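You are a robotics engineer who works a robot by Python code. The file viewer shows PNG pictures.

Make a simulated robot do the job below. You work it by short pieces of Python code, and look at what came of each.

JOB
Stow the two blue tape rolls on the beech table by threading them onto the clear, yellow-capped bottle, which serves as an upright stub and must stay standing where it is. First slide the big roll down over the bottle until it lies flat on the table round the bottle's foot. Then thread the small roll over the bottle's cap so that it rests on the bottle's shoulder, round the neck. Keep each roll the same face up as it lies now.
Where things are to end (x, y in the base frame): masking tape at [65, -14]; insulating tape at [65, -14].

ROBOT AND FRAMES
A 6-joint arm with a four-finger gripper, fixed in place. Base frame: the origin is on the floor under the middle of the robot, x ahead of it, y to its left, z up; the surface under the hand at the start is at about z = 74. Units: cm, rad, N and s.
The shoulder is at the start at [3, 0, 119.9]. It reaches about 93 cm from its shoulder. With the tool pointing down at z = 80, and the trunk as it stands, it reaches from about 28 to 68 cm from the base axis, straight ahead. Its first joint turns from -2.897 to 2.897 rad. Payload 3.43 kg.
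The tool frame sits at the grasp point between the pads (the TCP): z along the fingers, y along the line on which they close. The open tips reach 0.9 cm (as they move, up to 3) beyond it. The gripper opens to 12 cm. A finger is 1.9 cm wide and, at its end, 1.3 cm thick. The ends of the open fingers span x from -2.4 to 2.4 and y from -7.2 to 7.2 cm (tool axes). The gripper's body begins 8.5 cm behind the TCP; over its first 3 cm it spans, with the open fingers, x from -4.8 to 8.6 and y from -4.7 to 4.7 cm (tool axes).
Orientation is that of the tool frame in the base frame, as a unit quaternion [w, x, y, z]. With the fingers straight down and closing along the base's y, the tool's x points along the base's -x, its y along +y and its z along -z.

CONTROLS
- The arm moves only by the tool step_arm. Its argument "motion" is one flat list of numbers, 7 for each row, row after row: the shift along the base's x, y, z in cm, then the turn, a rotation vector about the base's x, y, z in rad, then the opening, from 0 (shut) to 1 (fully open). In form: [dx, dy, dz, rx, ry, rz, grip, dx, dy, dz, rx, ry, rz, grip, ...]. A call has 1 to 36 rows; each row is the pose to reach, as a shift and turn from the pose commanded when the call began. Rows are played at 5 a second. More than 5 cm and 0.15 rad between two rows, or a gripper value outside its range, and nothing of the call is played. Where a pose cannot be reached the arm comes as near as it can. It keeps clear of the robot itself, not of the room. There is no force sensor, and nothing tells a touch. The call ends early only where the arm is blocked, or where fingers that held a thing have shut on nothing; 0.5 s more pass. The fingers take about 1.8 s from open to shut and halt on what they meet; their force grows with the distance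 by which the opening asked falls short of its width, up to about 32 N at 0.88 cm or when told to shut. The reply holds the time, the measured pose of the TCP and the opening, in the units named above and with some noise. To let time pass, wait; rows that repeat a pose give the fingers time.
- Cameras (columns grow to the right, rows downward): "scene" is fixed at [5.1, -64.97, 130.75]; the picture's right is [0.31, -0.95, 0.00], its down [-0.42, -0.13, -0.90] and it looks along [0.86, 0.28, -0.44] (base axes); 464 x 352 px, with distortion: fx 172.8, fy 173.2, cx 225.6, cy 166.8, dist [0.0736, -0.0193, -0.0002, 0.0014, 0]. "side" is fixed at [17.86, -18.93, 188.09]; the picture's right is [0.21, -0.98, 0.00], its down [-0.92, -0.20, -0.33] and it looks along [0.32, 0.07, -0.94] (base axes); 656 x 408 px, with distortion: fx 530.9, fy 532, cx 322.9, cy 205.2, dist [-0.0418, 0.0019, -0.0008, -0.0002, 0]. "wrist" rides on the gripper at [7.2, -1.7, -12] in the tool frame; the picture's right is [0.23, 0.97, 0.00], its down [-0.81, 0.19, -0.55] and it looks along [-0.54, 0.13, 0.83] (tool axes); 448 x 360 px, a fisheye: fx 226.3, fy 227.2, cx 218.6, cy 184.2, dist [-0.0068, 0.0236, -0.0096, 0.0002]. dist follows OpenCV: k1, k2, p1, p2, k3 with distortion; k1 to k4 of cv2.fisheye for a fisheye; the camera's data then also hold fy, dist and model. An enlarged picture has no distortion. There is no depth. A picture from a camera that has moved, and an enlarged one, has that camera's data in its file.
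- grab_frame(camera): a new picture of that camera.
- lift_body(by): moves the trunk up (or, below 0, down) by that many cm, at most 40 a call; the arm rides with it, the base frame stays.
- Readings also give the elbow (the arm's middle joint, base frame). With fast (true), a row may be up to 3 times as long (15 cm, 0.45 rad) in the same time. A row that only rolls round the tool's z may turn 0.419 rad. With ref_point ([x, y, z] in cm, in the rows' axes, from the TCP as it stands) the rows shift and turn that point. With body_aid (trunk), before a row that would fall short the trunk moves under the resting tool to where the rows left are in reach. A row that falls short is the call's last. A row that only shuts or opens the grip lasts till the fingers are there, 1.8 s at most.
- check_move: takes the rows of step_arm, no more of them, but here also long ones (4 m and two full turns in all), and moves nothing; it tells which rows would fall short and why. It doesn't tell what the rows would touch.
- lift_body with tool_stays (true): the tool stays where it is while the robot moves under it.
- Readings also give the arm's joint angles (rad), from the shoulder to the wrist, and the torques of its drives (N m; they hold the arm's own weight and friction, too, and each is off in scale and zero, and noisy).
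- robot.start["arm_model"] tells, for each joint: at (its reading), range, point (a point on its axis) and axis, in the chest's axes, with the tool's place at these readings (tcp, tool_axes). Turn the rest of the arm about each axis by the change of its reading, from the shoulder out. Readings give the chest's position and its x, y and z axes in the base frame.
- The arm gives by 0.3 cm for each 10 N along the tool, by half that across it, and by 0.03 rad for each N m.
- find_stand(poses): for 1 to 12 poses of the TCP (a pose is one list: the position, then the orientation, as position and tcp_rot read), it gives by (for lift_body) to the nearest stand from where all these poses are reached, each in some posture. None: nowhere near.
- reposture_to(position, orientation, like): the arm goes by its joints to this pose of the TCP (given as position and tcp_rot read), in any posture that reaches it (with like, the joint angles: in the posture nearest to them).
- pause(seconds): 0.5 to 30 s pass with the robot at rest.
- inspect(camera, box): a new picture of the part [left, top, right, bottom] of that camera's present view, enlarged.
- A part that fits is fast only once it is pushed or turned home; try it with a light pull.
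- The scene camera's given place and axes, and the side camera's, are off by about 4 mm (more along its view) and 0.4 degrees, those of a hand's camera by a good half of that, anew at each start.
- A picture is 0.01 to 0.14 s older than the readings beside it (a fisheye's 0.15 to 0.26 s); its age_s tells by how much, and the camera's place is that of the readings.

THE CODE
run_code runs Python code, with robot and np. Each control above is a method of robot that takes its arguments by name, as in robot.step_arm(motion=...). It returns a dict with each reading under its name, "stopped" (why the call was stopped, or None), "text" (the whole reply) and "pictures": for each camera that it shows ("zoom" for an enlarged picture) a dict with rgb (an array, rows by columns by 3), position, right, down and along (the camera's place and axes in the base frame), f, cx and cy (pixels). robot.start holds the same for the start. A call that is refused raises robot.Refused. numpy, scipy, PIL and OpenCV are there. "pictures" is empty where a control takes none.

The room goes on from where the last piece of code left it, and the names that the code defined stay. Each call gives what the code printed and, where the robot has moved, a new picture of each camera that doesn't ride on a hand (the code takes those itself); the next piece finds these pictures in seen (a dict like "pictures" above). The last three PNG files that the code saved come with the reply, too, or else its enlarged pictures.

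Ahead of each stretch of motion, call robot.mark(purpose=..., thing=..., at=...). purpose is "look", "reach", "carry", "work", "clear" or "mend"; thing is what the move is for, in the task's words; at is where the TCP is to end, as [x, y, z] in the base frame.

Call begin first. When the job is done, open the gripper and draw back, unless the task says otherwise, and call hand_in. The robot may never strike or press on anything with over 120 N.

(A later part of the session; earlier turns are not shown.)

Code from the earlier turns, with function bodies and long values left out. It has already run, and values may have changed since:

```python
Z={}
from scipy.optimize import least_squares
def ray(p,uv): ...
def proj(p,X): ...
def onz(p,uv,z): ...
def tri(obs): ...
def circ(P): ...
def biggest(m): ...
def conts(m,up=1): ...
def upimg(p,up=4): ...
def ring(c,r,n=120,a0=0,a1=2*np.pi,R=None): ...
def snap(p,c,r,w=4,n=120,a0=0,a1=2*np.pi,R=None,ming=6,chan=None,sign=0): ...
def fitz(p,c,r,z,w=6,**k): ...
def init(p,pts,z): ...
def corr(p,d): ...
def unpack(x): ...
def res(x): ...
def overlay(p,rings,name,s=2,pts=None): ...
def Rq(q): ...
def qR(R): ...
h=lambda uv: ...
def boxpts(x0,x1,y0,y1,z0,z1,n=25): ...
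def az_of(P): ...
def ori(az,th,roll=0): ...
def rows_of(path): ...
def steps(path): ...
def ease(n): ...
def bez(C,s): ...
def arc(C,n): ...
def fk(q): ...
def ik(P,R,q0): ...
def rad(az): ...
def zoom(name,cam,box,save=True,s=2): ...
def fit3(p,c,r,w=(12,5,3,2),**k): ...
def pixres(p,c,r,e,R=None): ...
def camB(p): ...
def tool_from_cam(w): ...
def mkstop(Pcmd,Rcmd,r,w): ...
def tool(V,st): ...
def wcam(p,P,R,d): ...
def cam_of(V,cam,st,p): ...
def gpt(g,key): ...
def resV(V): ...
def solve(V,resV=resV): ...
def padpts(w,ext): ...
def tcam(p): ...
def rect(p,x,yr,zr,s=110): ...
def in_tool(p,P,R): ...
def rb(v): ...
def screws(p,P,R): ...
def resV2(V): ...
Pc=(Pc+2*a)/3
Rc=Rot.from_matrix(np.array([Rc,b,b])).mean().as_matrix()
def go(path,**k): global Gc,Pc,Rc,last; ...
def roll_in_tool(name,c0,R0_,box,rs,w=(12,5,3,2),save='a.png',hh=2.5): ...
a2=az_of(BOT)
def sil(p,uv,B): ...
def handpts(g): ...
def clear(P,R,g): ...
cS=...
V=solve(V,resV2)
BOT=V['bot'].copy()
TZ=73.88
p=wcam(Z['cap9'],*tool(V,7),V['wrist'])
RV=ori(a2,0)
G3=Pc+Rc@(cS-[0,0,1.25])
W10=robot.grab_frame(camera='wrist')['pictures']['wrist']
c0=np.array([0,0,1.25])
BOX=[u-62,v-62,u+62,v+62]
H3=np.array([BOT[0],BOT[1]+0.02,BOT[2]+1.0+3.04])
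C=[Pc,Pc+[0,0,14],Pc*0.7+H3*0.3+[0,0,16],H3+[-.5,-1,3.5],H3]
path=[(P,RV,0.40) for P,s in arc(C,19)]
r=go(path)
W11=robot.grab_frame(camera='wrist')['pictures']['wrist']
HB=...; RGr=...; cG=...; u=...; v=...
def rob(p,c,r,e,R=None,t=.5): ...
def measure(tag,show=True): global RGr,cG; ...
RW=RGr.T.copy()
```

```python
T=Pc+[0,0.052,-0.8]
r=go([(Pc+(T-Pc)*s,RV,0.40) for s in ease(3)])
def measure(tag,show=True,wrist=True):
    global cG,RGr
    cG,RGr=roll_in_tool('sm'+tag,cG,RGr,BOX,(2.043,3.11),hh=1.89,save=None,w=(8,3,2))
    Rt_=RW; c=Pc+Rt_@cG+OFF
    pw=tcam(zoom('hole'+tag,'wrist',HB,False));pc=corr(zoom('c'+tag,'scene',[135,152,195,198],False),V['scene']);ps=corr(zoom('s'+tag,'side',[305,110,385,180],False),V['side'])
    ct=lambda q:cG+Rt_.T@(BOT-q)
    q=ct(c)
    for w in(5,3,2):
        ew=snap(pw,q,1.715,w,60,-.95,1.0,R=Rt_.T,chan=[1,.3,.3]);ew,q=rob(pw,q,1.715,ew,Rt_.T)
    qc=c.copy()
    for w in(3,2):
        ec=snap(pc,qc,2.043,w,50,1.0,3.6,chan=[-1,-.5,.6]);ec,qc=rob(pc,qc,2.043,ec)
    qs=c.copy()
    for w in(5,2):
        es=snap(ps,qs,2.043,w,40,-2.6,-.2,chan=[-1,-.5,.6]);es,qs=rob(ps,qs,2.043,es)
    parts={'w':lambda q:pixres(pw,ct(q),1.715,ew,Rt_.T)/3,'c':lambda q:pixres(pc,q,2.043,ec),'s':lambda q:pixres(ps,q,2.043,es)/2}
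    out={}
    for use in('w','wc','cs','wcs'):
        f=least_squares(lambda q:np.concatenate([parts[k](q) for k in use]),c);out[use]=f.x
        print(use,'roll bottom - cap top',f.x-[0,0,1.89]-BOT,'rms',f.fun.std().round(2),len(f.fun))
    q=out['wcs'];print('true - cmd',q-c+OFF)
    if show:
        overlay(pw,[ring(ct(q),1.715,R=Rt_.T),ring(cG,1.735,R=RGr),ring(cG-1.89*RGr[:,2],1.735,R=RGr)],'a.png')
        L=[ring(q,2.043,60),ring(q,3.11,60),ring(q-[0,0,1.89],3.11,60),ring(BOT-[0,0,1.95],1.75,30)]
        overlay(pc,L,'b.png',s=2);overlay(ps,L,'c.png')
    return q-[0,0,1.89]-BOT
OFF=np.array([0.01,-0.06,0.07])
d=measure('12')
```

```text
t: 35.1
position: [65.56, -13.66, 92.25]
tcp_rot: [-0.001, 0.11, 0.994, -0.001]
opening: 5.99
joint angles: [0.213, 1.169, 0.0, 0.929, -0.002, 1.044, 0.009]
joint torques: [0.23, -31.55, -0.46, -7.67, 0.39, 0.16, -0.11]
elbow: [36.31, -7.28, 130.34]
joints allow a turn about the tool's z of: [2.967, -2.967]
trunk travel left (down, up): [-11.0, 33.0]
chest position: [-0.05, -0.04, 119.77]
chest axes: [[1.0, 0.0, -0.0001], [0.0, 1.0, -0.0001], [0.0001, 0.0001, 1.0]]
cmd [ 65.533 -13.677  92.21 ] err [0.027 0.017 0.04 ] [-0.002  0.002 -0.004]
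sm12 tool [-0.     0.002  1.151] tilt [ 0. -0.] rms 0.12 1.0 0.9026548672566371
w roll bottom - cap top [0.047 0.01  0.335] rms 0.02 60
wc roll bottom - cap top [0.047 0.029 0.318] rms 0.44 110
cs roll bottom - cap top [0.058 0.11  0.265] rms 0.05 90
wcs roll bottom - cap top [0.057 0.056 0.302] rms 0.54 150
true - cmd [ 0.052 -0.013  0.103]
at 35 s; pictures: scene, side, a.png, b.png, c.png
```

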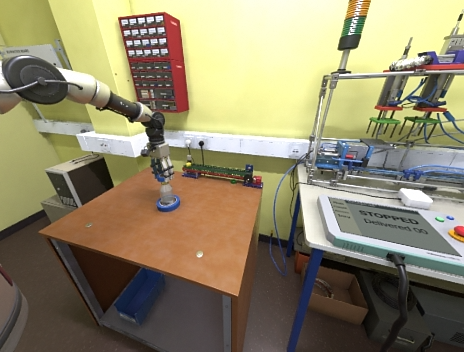

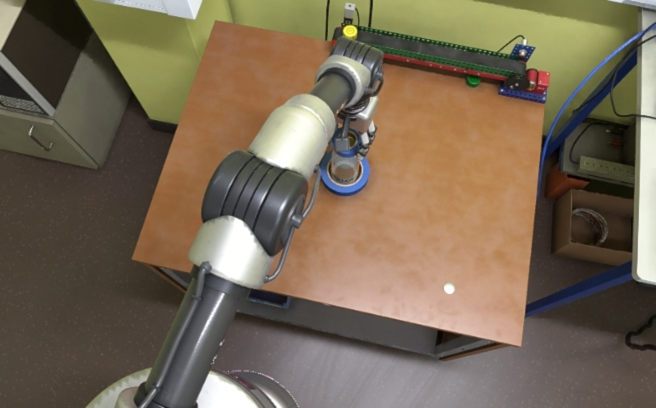

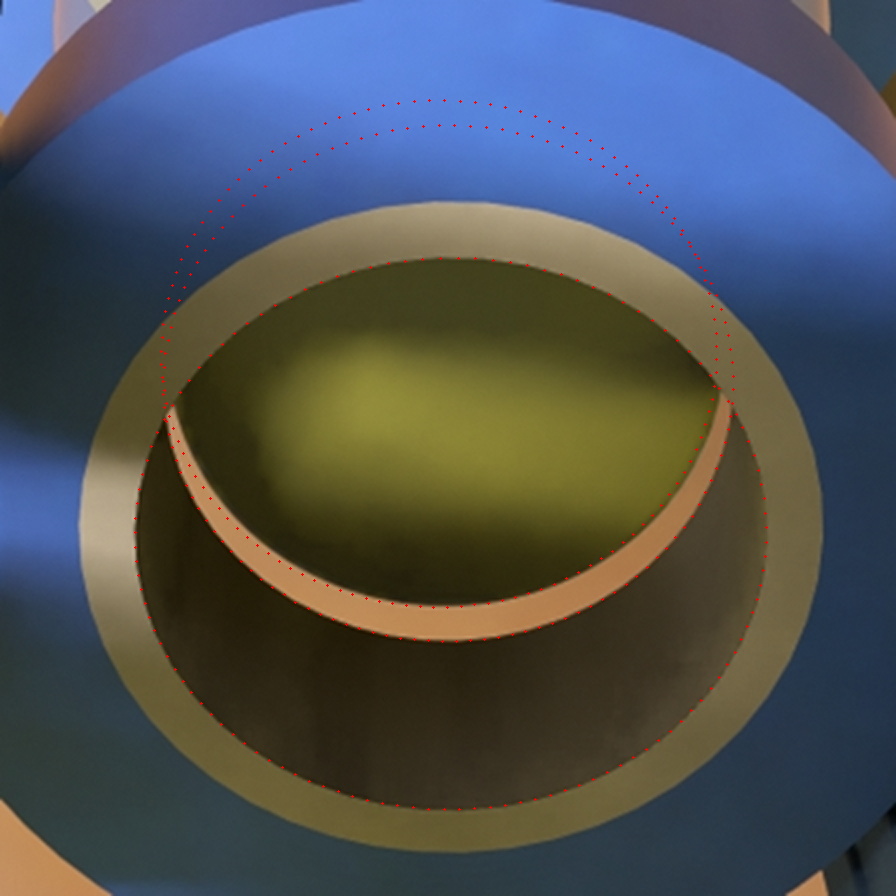

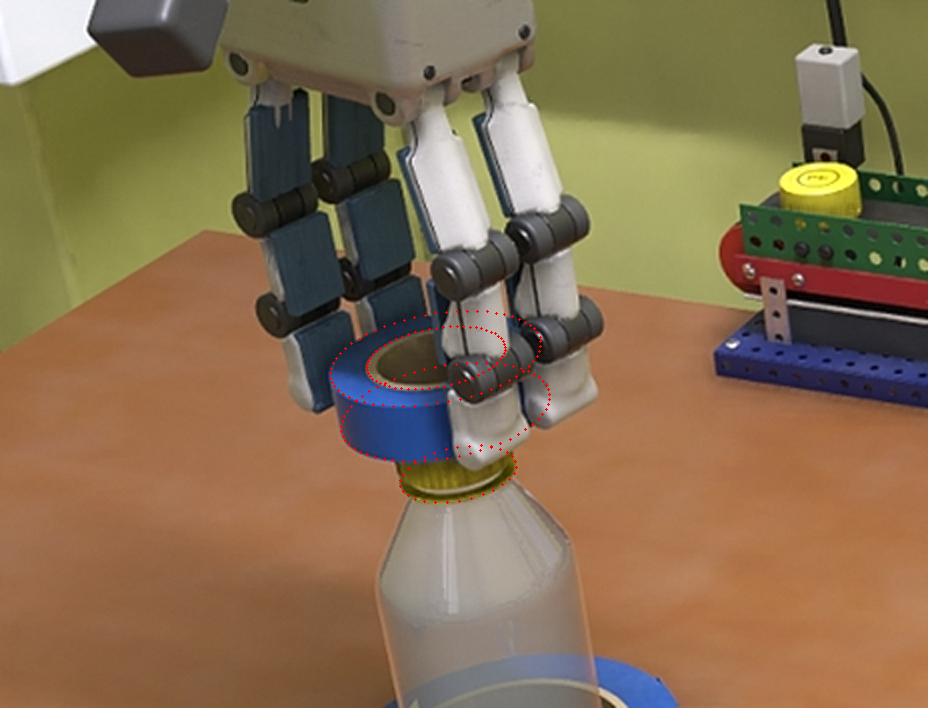

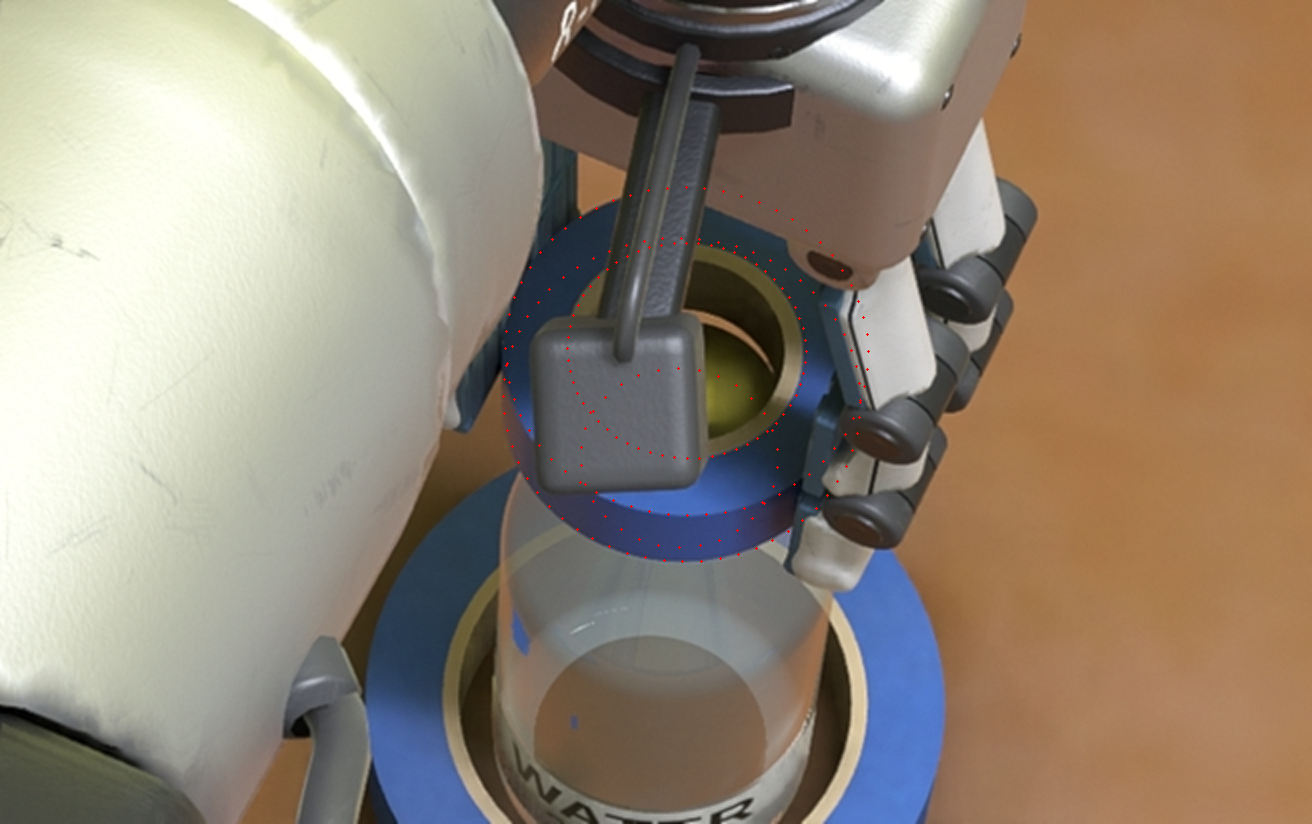

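```python
d=measure('13',show=False)
for tag in('11','12','13'):
    ps=corr(Z['s'+tag],V['side']);z=BOT[2]+1.89+(1.06 if tag=='11' else .27);c=np.array([BOT[0],BOT[1],z])
    for r_,a0_,a1_,ch,dz in((2.043,-2.6,-.2,[-1,-.5,.6],0),(1.735,-1.2,-.2,[1,1,1],0),(3.11,2.7,3.9,[0,-.5,-1],0),(3.11,2.2,3.8,[1,1,0],1.89)):
        q=c-[0,0,dz]
        for w in(5,2):
            e=snap(ps,q,r_,w,40,a0_,a1_,chan=ch)
            f=least_squares(lambda x:pixres(ps,np.r_[x,q[2]],r_,e),q[:2],loss='soft_l1',f_scale=.2);q=np.r_[f.x,q[2]]
        print(tag,r_,f.x-BOT[:2],f.fun.std().round(2))
    e=snap(ps,BOT,1.715,2,20,-1.5,-.7,chan=[1,.3,.3]);print('cap edge',pixres(ps,BOT,1.715,e).round(2))
```

```text
sm13 tool [0.001 0.002 1.148] tilt [0.    0.001] rms 0.13 1.0 0.911504424778761
w roll bottom - cap top [0.045 0.01  0.338] rms 0.02 60
wc roll bottom - cap top [0.047 0.029 0.318] rms 0.44 110
cs roll bottom - cap top [0.059 0.109 0.266] rms 0.05 90
wcs roll bottom - cap top [0.057 0.056 0.302] rms 0.54 150
true - cmd [ 0.053 -0.013  0.1  ]
11 2.043 [-0.01  -0.028] 0.05
11 1.735 [-0.012 -0.026] 0.04
11 3.11 [-0.006 -0.025] 0.38
11 3.11 [-0.003 -0.028] 0.12
cap edge [-1.63 -1.11 -0.5  -0.3  -0.3  -0.3  -0.3  -0.3  -0.3  -0.2  -0.2 ]
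12 2.043 [0.055 0.11 ] 0.06
12 1.735 [0.052 0.114] 0.08
12 3.11 [0.058 0.112] 0.22
12 3.11 [0.06  0.107] 0.08
cap edge [-0.1   0.1  -1.63 -1.42 -1.01  0.4   1.19  1.57 -0.81 -0.71 -0.71 -0.6  -0.5  -0.4 ]
13 2.043 [0.055 0.11 ] 0.06
13 1.735 [0.053 0.114] 0.06
13 3.11 [0.058 0.111] 0.21
13 3.11 [0.06  0.107] 0.07
cap edge [-0.4   0.3  -1.63 -1.42 -1.01  0.4   1.19  1.57 -0.81 -0.71 -0.71 -0.6  -0.5  -0.4 ]
at 35 s; pictures: 101_zoom.png, 102_zoom.png, 103_zoom.png
```

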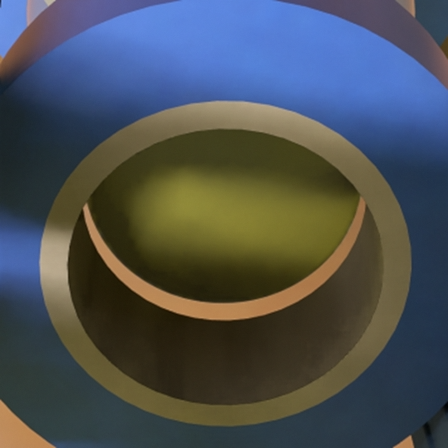

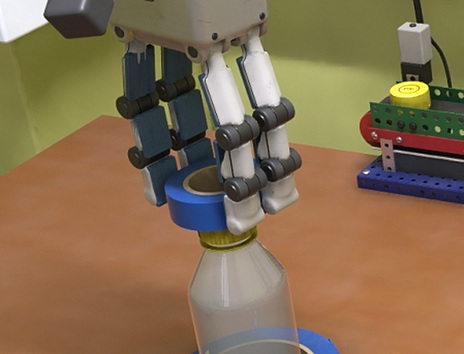

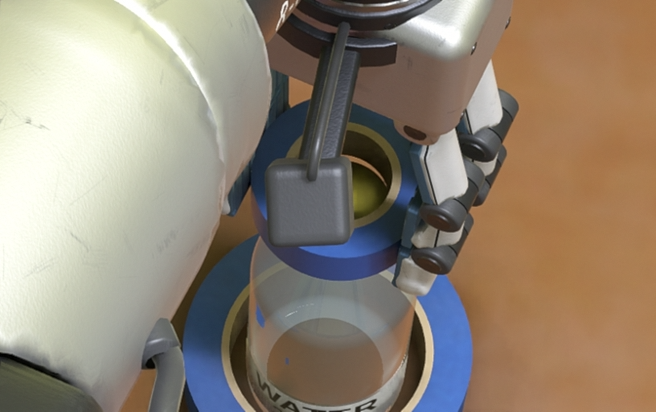

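```python
r=robot.pause(seconds=0.6);print(r['text'])
d=measure('14')
```

```text
t: 35.7
position: [65.53, -13.68, 92.25]
tcp_rot: [-0.001, 0.11, 0.994, -0.001]
opening: 5.99
joint angles: [0.215, 1.169, 0.0, 0.93, -0.002, 1.044, 0.007]
joint torques: [0.41, -31.95, -0.33, -7.95, 0.41, 0.25, -0.12]
elbow: [36.31, -7.28, 130.34]
trunk travel left (down, up): [-11.0, 33.0]
chest position: [-0.06, -0.05, 119.78]
chest axes: [[1.0, 0.0, 0.0], [0.0, 1.0, 0.0], [0.0, 0.0, 1.0]]
sm14 tool [0.001 0.002 1.148] tilt [ 0. -0.] rms 0.13 1.0 0.911504424778761
w roll bottom - cap top [0.085 0.098 0.165] rms 0.02 60
wc roll bottom - cap top [0.027 0.093 0.262] rms 0.11 110
cs roll bottom - cap top [0.042 0.094 0.26 ] rms 0.06 90
wcs roll bottom - cap top [0.029 0.094 0.261] rms 0.11 150
true - cmd [0.026 0.025 0.059]
at 36 s; pictures: scene, side, a.png, b.png, c.png
```

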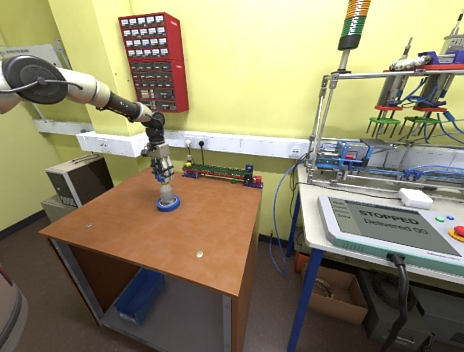

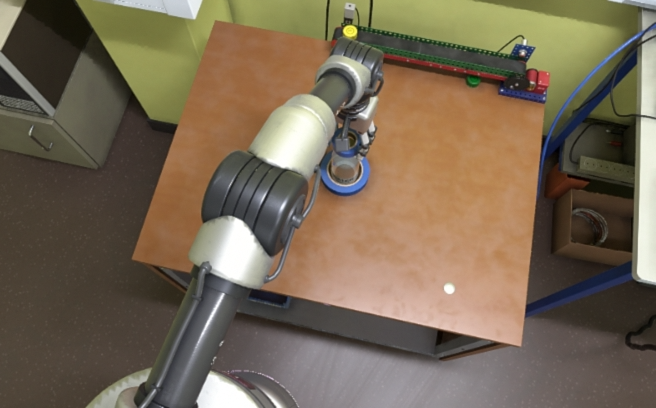

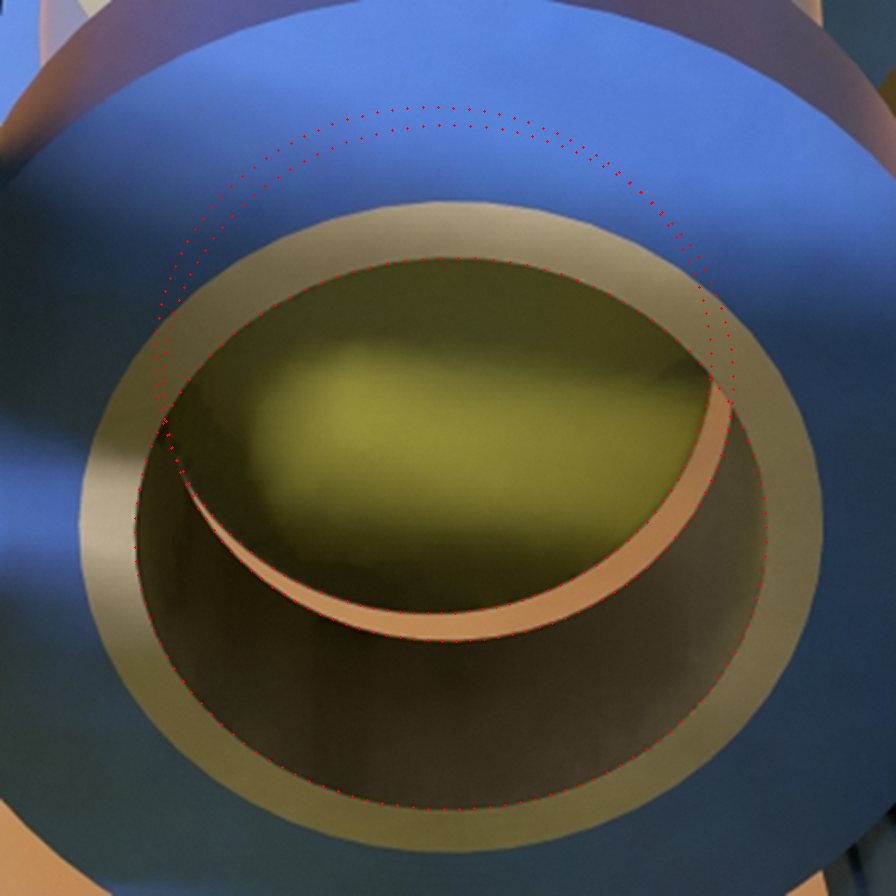

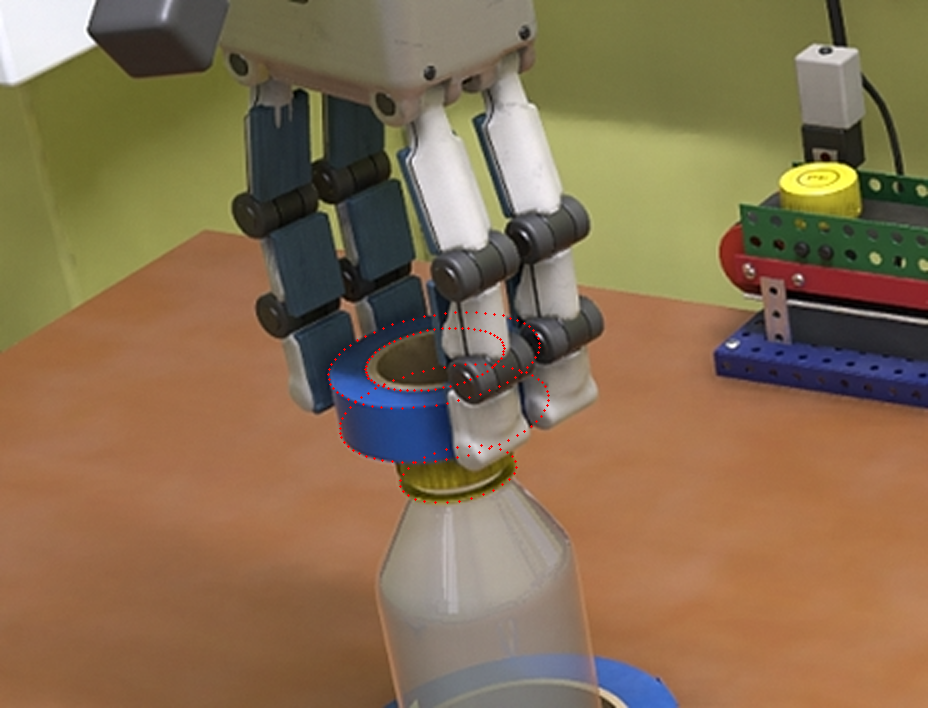

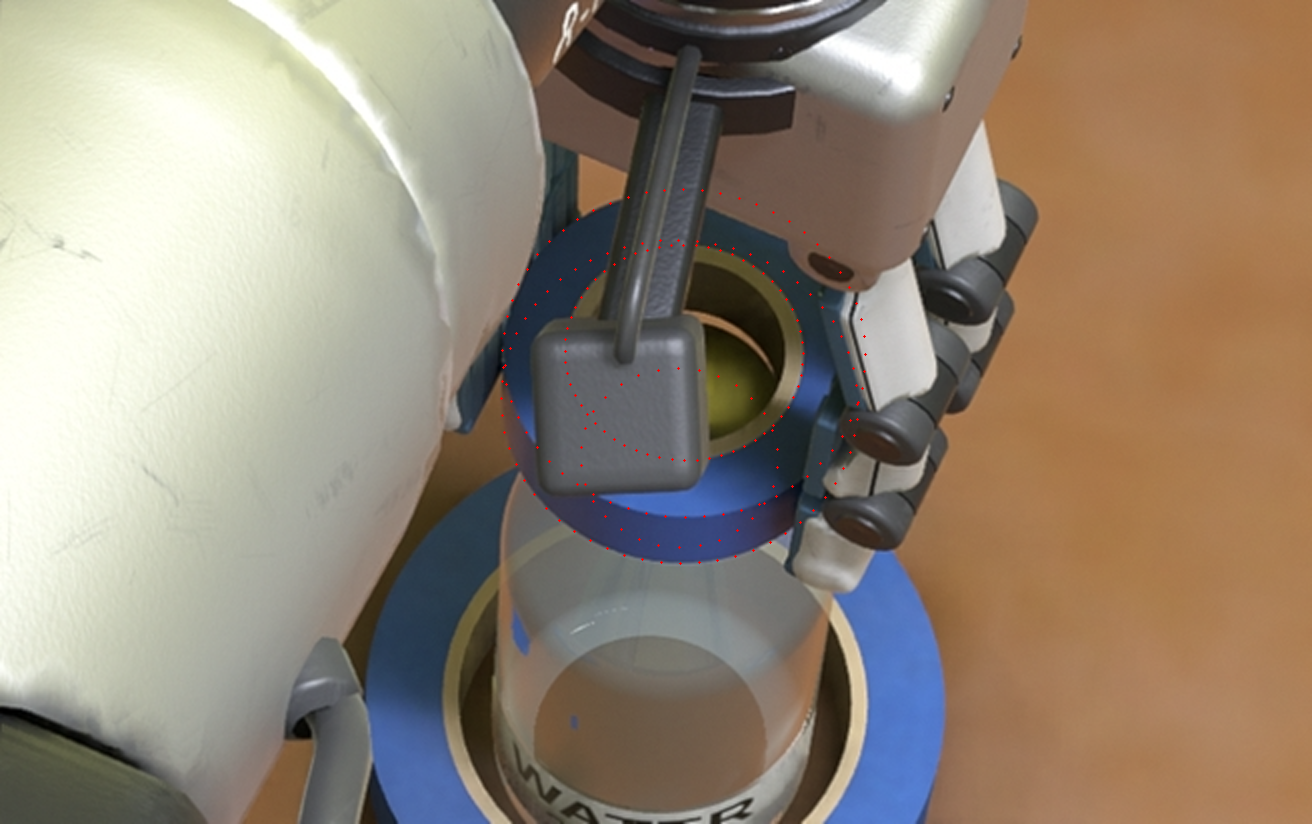

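```python
T=Pc+[-0.03,-0.085,-0.14]
r=go([(T,RV,0.40)]*3)
OFF=np.array([0.026,0.025,0.06])
d=measure('15')
```

```text
t: 36.4
position: [65.48, -13.78, 92.24]
tcp_rot: [-0.001, 0.11, 0.994, -0.001]
opening: 5.99
joint angles: [0.216, 1.169, 0.0, 0.932, -0.002, 1.04, 0.005]
joint torques: [0.17, -31.9, -0.33, -7.89, 0.38, 0.24, -0.09]
elbow: [36.18, -7.5, 130.4]
joints allow a turn about the tool's z of: [2.967, -2.967]
trunk travel left (down, up): [-11.0, 33.0]
chest position: [-0.06, -0.05, 119.78]
chest axes: [[1.0, 0.0, 0.0], [0.0, 1.0, 0.0], [0.0, 0.0, 1.0]]
cmd [ 65.503 -13.762  92.07 ] err [-0.023 -0.018  0.17 ] [-0.002  0.002 -0.004]
sm15 tool [0.001 0.002 1.15 ] tilt [-0. -0.] rms 0.13 1.0 0.911504424778761
w roll bottom - cap top [-0.047 -0.05   0.17 ] rms 0.03 58
wc roll bottom - cap top [-0.036 -0.05   0.153] rms 0.08 108
cs roll bottom - cap top [-0.023 -0.04   0.145] rms 0.08 90
wcs roll bottom - cap top [-0.033 -0.046  0.15 ] rms 0.09 148
true - cmd [-0.007 -0.03   0.089]
at 36 s; pictures: scene, side, a.png, b.png, c.png
```

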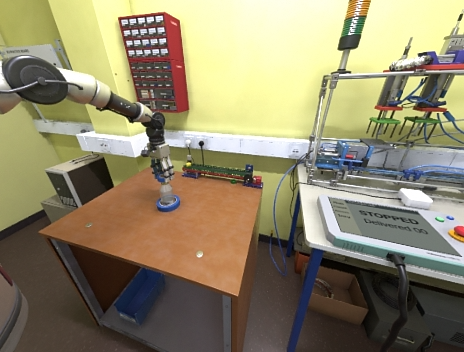

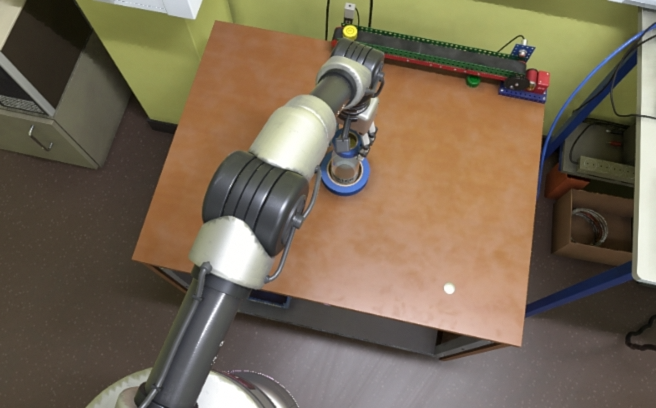

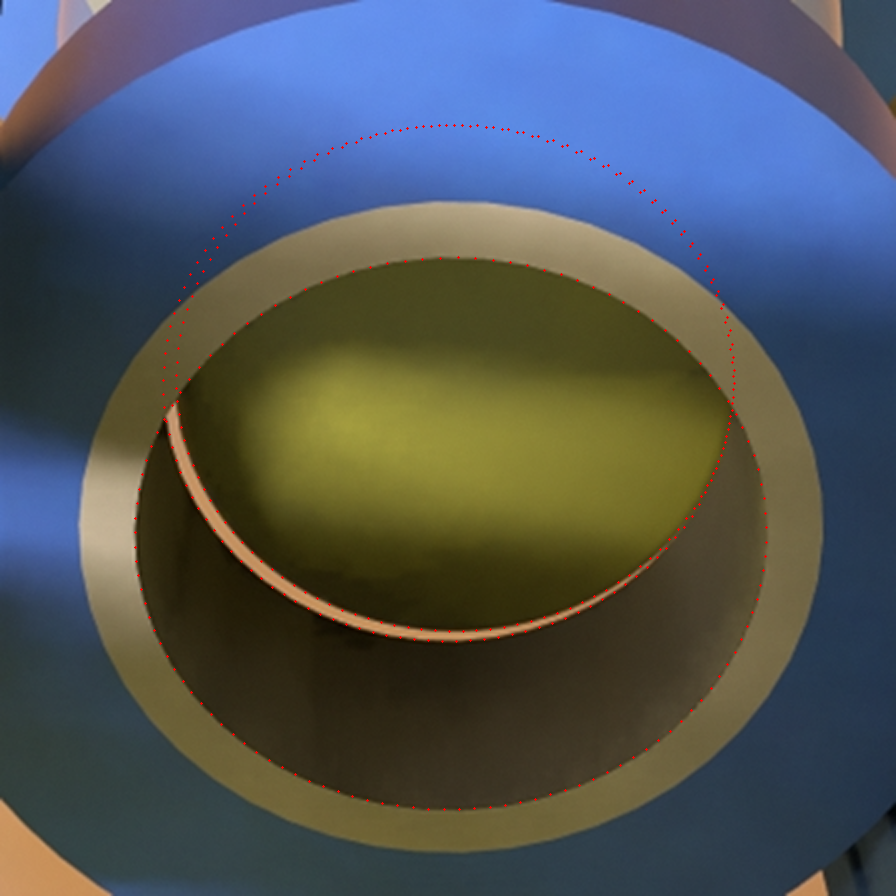

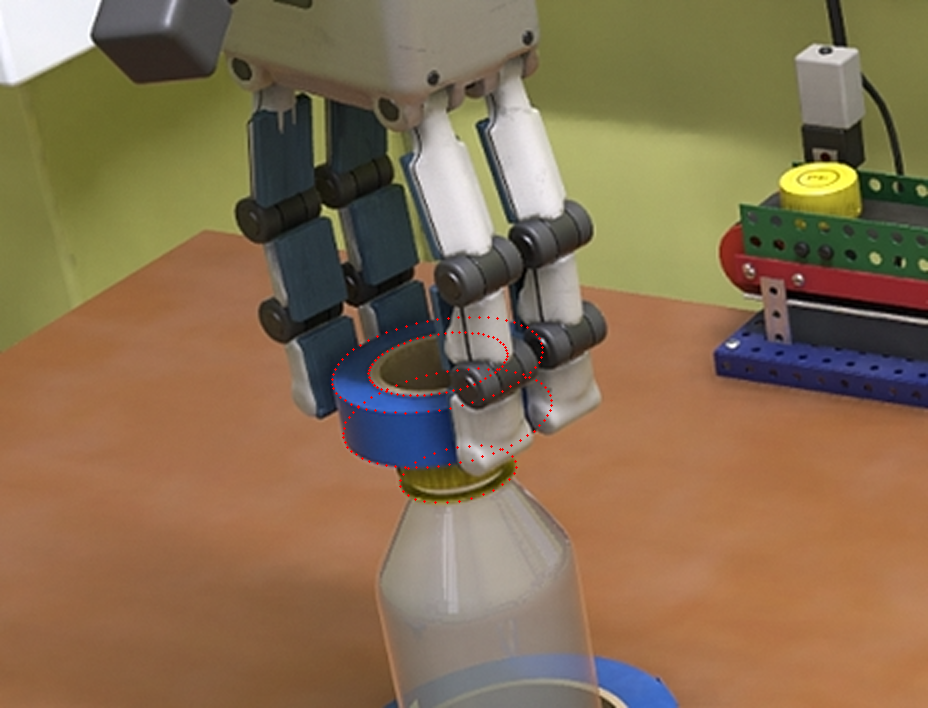

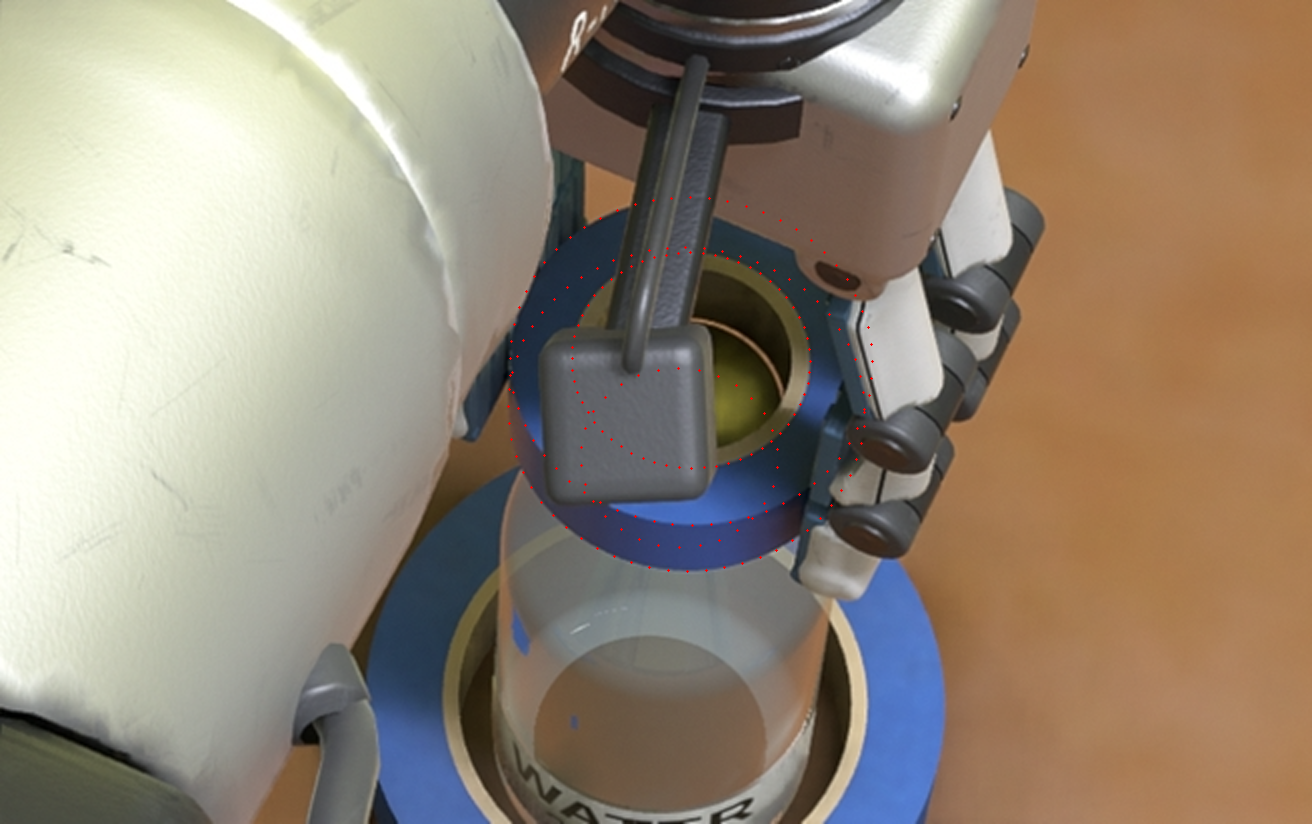

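```python
T=Pc+[0.025,0.03,0]
r=go([(T-[0,0,z],RV,0.40) for z in (0.02,0.08,0.2,0.35,0.5,0.62,0.65)])
def state(tag):
    global cG,RGr
    c_,R_=roll_in_tool('sm'+tag,cG,RGr,BOX,(2.043,3.11),hh=1.89,save=None,w=(10,3,2));cG,RGr=c_,R_
    c=np.array(last['position'])+RW@cG
    pw=tcam(zoom('hole'+tag,'wrist',HB,False));pc=corr(zoom('c'+tag,'scene',[135,160,195,215],False),V['scene']);ps=corr(zoom('s'+tag,'side',[305,120,385,190],False),V['side'])
    qc=c.copy()
    for w in(4,2):
        ec=snap(pc,qc,2.043,w,50,1.0,3.6,chan=[-1,-.5,.6]);ec,qc=rob(pc,qc,2.043,ec)
    qs=c.copy()
    for w in(6,2):
        es=snap(ps,qs,2.043,w,40,-2.6,-.2,chan=[-1,-.5,.6]);es,qs=rob(ps,qs,2.043,es)
    q=least_squares(lambda q:np.r_[pixres(pc,q,2.043,ec),pixres(ps,q,2.043,es)/2],c).x
    print('roll bottom - cap top',q-[0,0,1.89]-BOT,'true-cmd',q-Pc-RW@cG,'force ~',(last['joint torques'][1]+31.8)/.64)
    overlay(pw,[ring(cG+RW.T@(BOT-q),1.715,R=RW.T)],'a.png')
    L=[ring(q,2.043,60),ring(q-[0,0,1.89],3.11,60),ring([BOT[0],BOT[1],TZ],2.97,40),ring([BOT[0],BOT[1],TZ+9.6],2.98,40)]
    overlay(pc,L,'b.png',s=3);overlay(ps,L,'c.png')
    return q
q=state('16')
```

```text
t: 38.0
position: [65.52, -13.78, 92.19]
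tcp_rot: [0.0, 0.11, 0.994, 0.0]
opening: 5.99
joint angles: [0.216, 1.176, 0.0, 0.922, 0.0, 1.044, 0.005]
joint torques: [1.38, -24.43, -0.38, -4.91, 0.44, -0.16, -0.16]
elbow: [36.56, -7.39, 130.32]
joints allow a turn about the tool's z of: [2.967, -2.967]
trunk travel left (down, up): [-11.0, 33.0]
chest position: [0.04, -0.02, 119.99]
chest axes: [[1.0, 0.0, 0.0008], [0.0, 1.0, -0.0002], [-0.0008, 0.0002, 1.0]]
cmd [ 65.528 -13.732  91.42 ] err [-0.008 -0.048  0.77 ] [ 0.     0.    -0.004]
sm16 tool [0.    0.002 1.149] tilt [0. 0.] rms 0.12 1.0 0.9107142857142857
roll bottom - cap top [ 0.026 -0.046  0.104] true-cmd [ 0.027 -0.061  0.693] force ~ 11.515625000000002
at 38 s; pictures: scene, side, a.png, b.png, c.png
```

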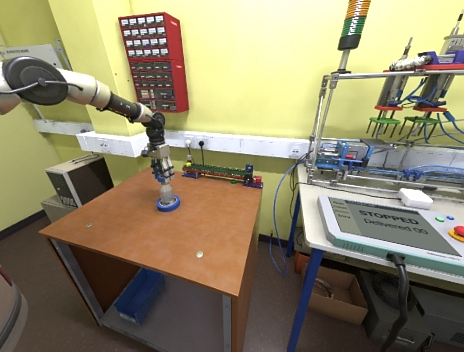

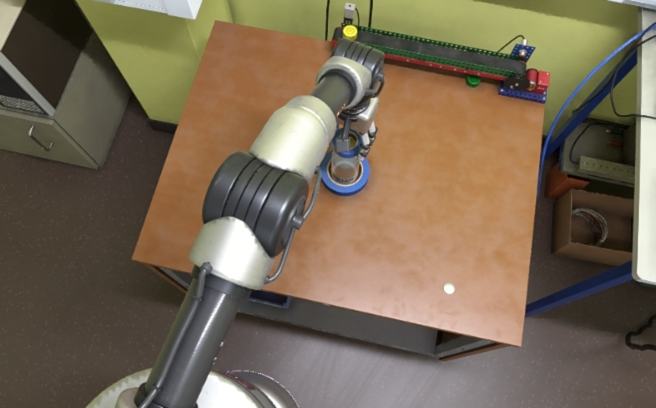

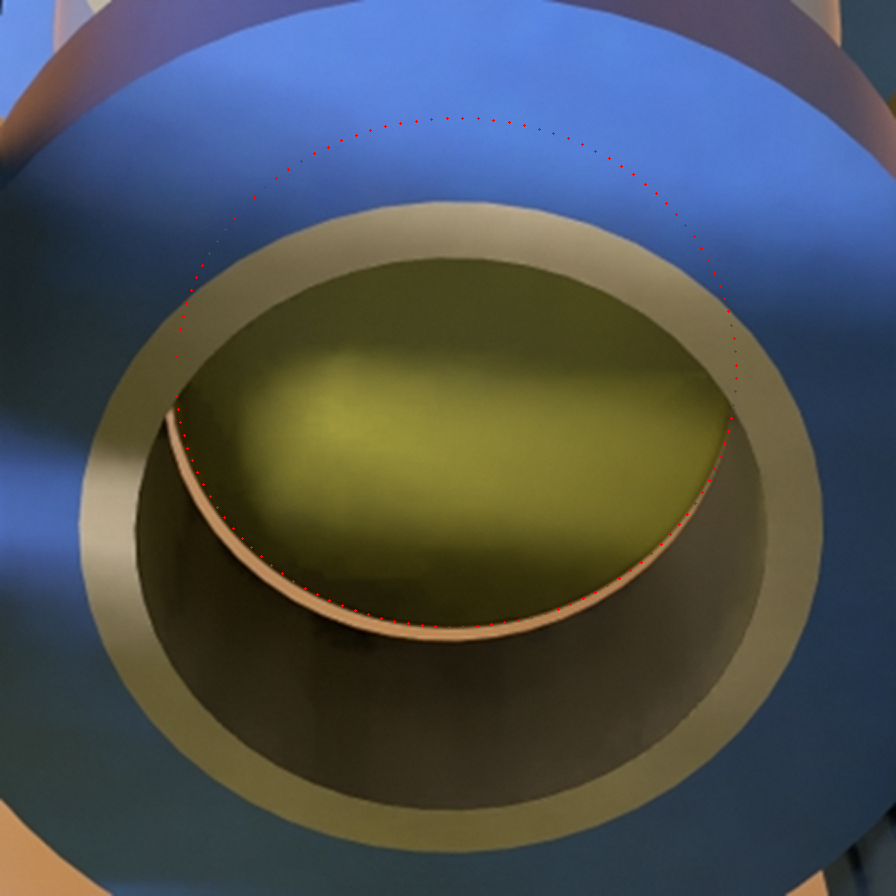

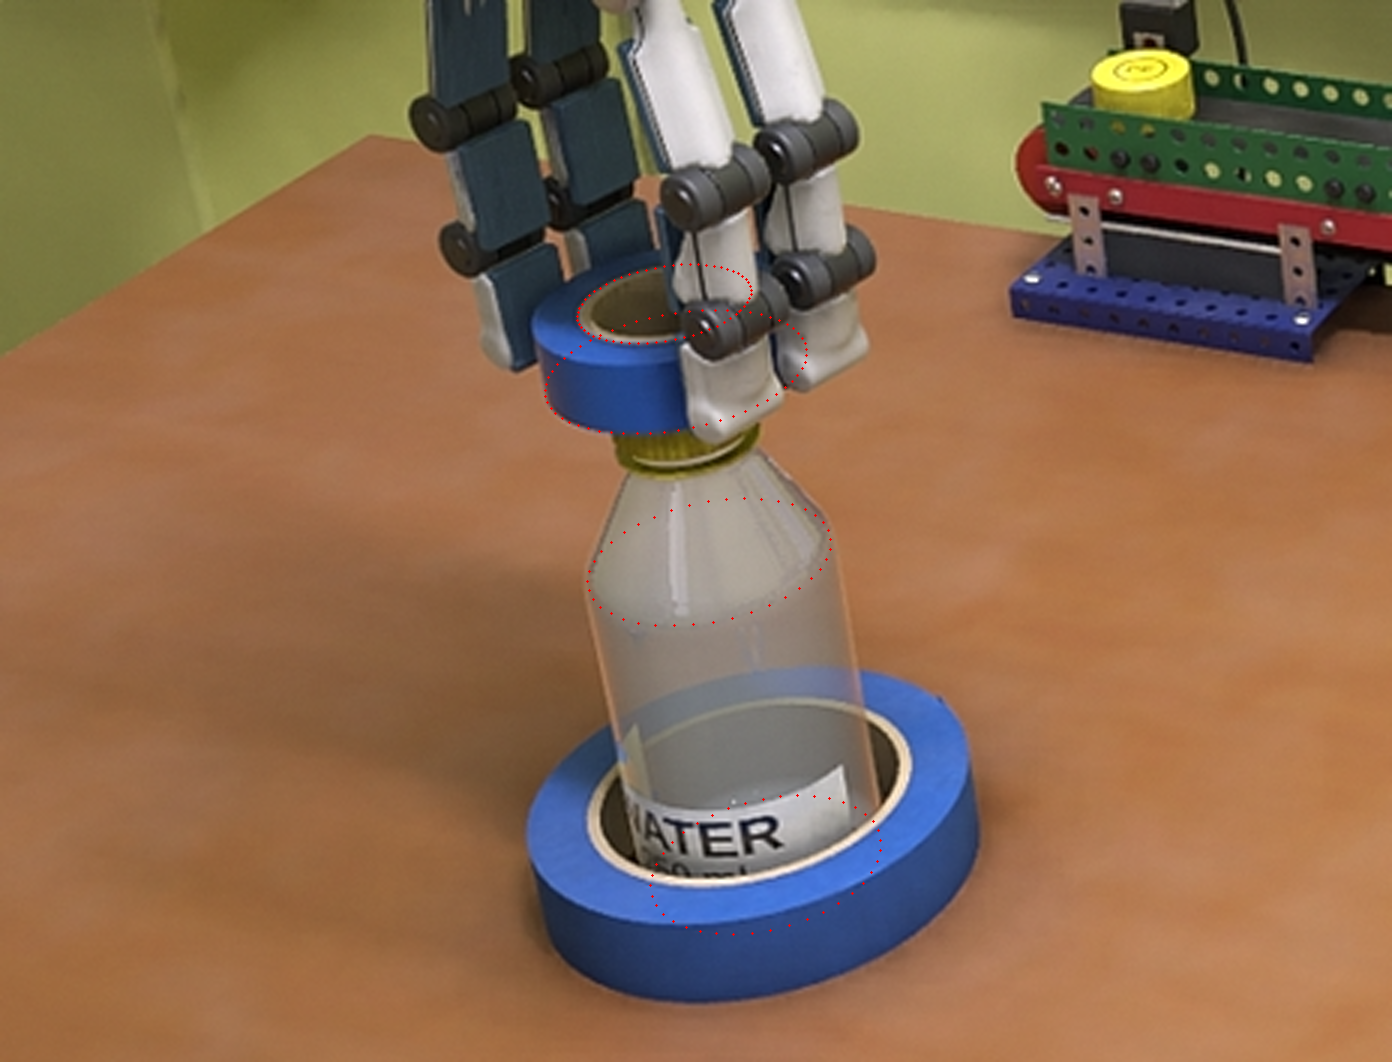

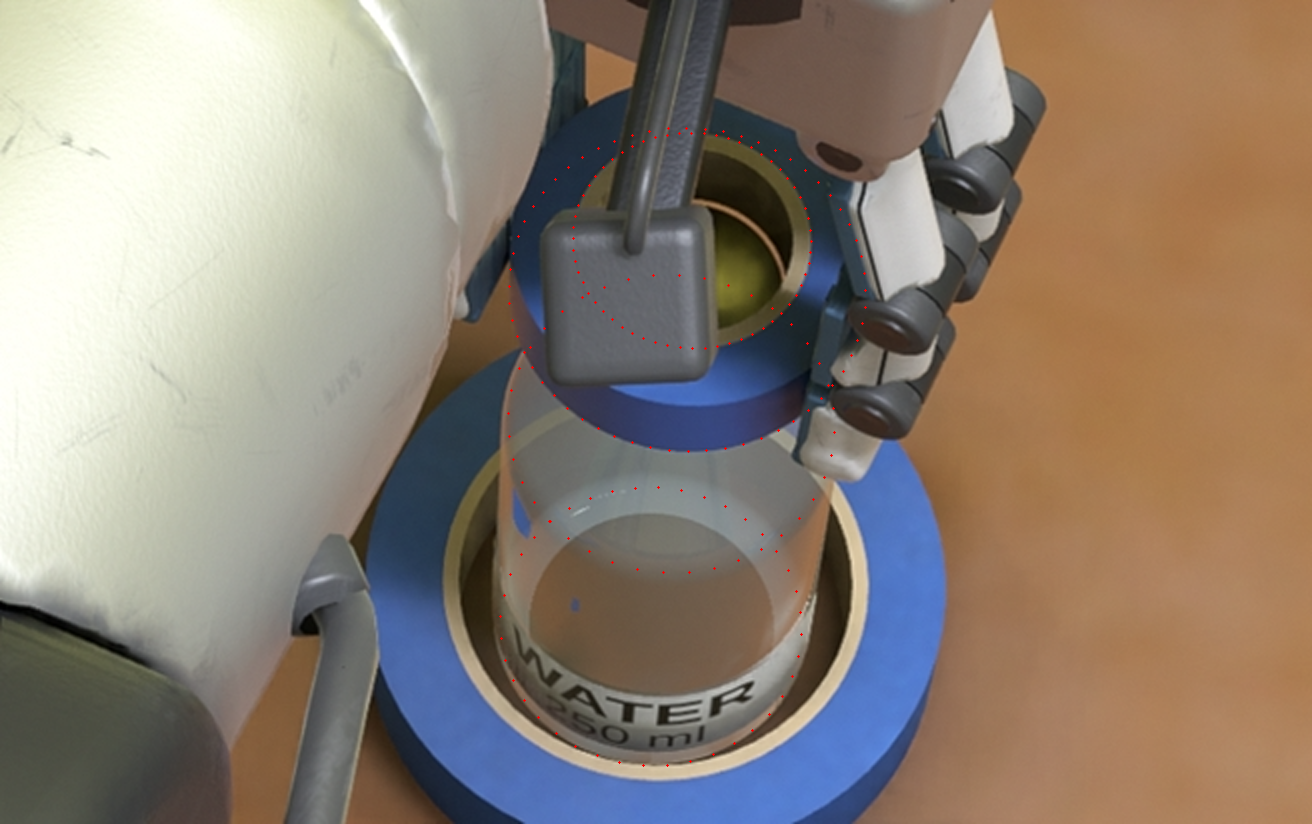

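```python
RW0=RW.copy();CT=BOT+[0,0,0.11];bt=np.array([0,0,3.04]);OFF=np.array([0.012,0,0.075])
er,et=rad(a2),rad(a2+np.pi/2)
def pose(e,z,phi,t=0,g=0.40):
    R=ori(a2,phi);return (CT+e*er+t*et+[0,0,z]-OFF-R@RV.T@RW0@bt,R,g)
print(pose(0,0,0)[0],Pc)
robot.mark(purpose='work',thing='small blue tape roll (insulating tape)',at=[float(BOT[0]),float(BOT[1]),float(BOT[2]+3.04-2.7)])
r=go([pose(0,-0.15,0),pose(0,0.18,0),pose(-.08,0.27,.03),pose(-.2,0.25,.08),pose(-.27,0.17,.115),pose(-.27,0.1,.12)])
def state(tag,cap=True):
    global cG,RGr,RW
    RW=Rc@RV.T@RW0
    c_,R_=roll_in_tool('sm'+tag,cG,RGr,BOX,(2.043,3.11),hh=1.89,save=None,w=(10,3,2));cG,RGr=c_,R_
    c=np.array(last['position'])+RW@cG;Rr=RW@RGr
    pw=tcam(zoom('hole'+tag,'wrist',HB,False));pc=corr(zoom('c'+tag,'scene',[135,160,195,215],False),V['scene']);ps=corr(zoom('s'+tag,'side',[305,120,385,190],False),V['side'])
    qc=c.copy()
    for w in(4,2):
        ec=snap(pc,qc,2.043,w,50,1.0,3.4,R=Rr,chan=[-1,-.5,.6]);ec,qc=rob(pc,qc,2.043,ec,Rr)
    qs=c.copy()
    for w in(6,2):
        es=snap(ps,qs,2.043,w,40,-2.6,-1.0,R=Rr,chan=[-1,-.5,.6]);es,qs=rob(ps,qs,2.043,es,Rr)
    f=least_squares(lambda q:np.r_[pixres(pc,q,2.043,ec,Rr),pixres(ps,q,2.043,es,Rr)/2],c);q=f.x
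    b=q-1.89*Rr[:,2]-CT
    print('roll bottom e,t,z',np.array([b@er,b@et,b[2]]),'rms',f.fun.std().round(2),len(ec),len(es),'force ~',round((last['joint torques'][1]+31.8)/.64,1))
    qq=cG+RW.T@(BOT-q)
    if cap:
        for w in(6,3,2):
            ew=snap(pw,qq,1.715,w,60,-.95,1.0,R=RW.T,chan=[1,.3,.3])
            f=least_squares(lambda x:pixres(pw,qq+RW.T@(x[0]*er+x[1]*et),1.715,ew,RW.T),[0,0],loss='soft_l1',f_scale=.2);qq=qq+RW.T@(f.x[0]*er+f.x[1]*et)
        dd=q+RW@(qq-cG)-BOT;print('cap moved e,t',round(dd@er,3),round(dd@et,3),f.fun.std().round(2),len(ew))
    overlay(pw,[ring(qq,1.715,R=RW.T)],'a.png')
    L=[ring(q,2.043,60,R=Rr),ring(q-1.89*Rr[:,2],3.11,60,R=Rr),ring([BOT[0],BOT[1],TZ],2.97,40),ring([BOT[0],BOT[1],TZ+9.6],2.98,40)]
    overlay(pc,L,'b.png',s=3);overlay(ps,L,'c.png')
    return q
q=state('17')
```

```text
[ 65.509 -13.737  92.045] [ 65.528 -13.732  91.42 ]
t: 39.7
position: [64.97, -13.64, 92.19]
tcp_rot: [0.059, 0.111, 0.992, -0.007]
opening: 5.99
joint angles: [0.215, 1.054, 0.0, 1.185, -0.003, 0.784, 0.009]
joint torques: [0.28, -30.1, -0.19, -7.86, 0.43, -0.11, -0.09]
elbow: [34.72, -6.88, 134.16]
joints allow a turn about the tool's z of: [2.967, -2.967]
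trunk travel left (down, up): [-11.0, 33.0]
chest position: [0.1, 0.04, 119.91]
chest axes: [[1.0, 0.0, 0.0], [0.0, 1.0, 0.0], [0.0, 0.0, 1.0]]
cmd [ 64.89  -13.601  92.121] err [ 0.08  -0.039  0.069] [-0.001  0.001 -0.007]
sm17 tool [-0.002  0.003  1.154] tilt [-0.    -0.001] rms 0.12 1.0 0.9351851851851852
roll bottom e,t,z [-0.276 -0.027  0.107] rms 0.1 50 27 force ~ 2.7
cap moved e,t -0.042 -0.014 0.09 60
at 40 s; pictures: scene, side, a.png, b.png, c.png
```

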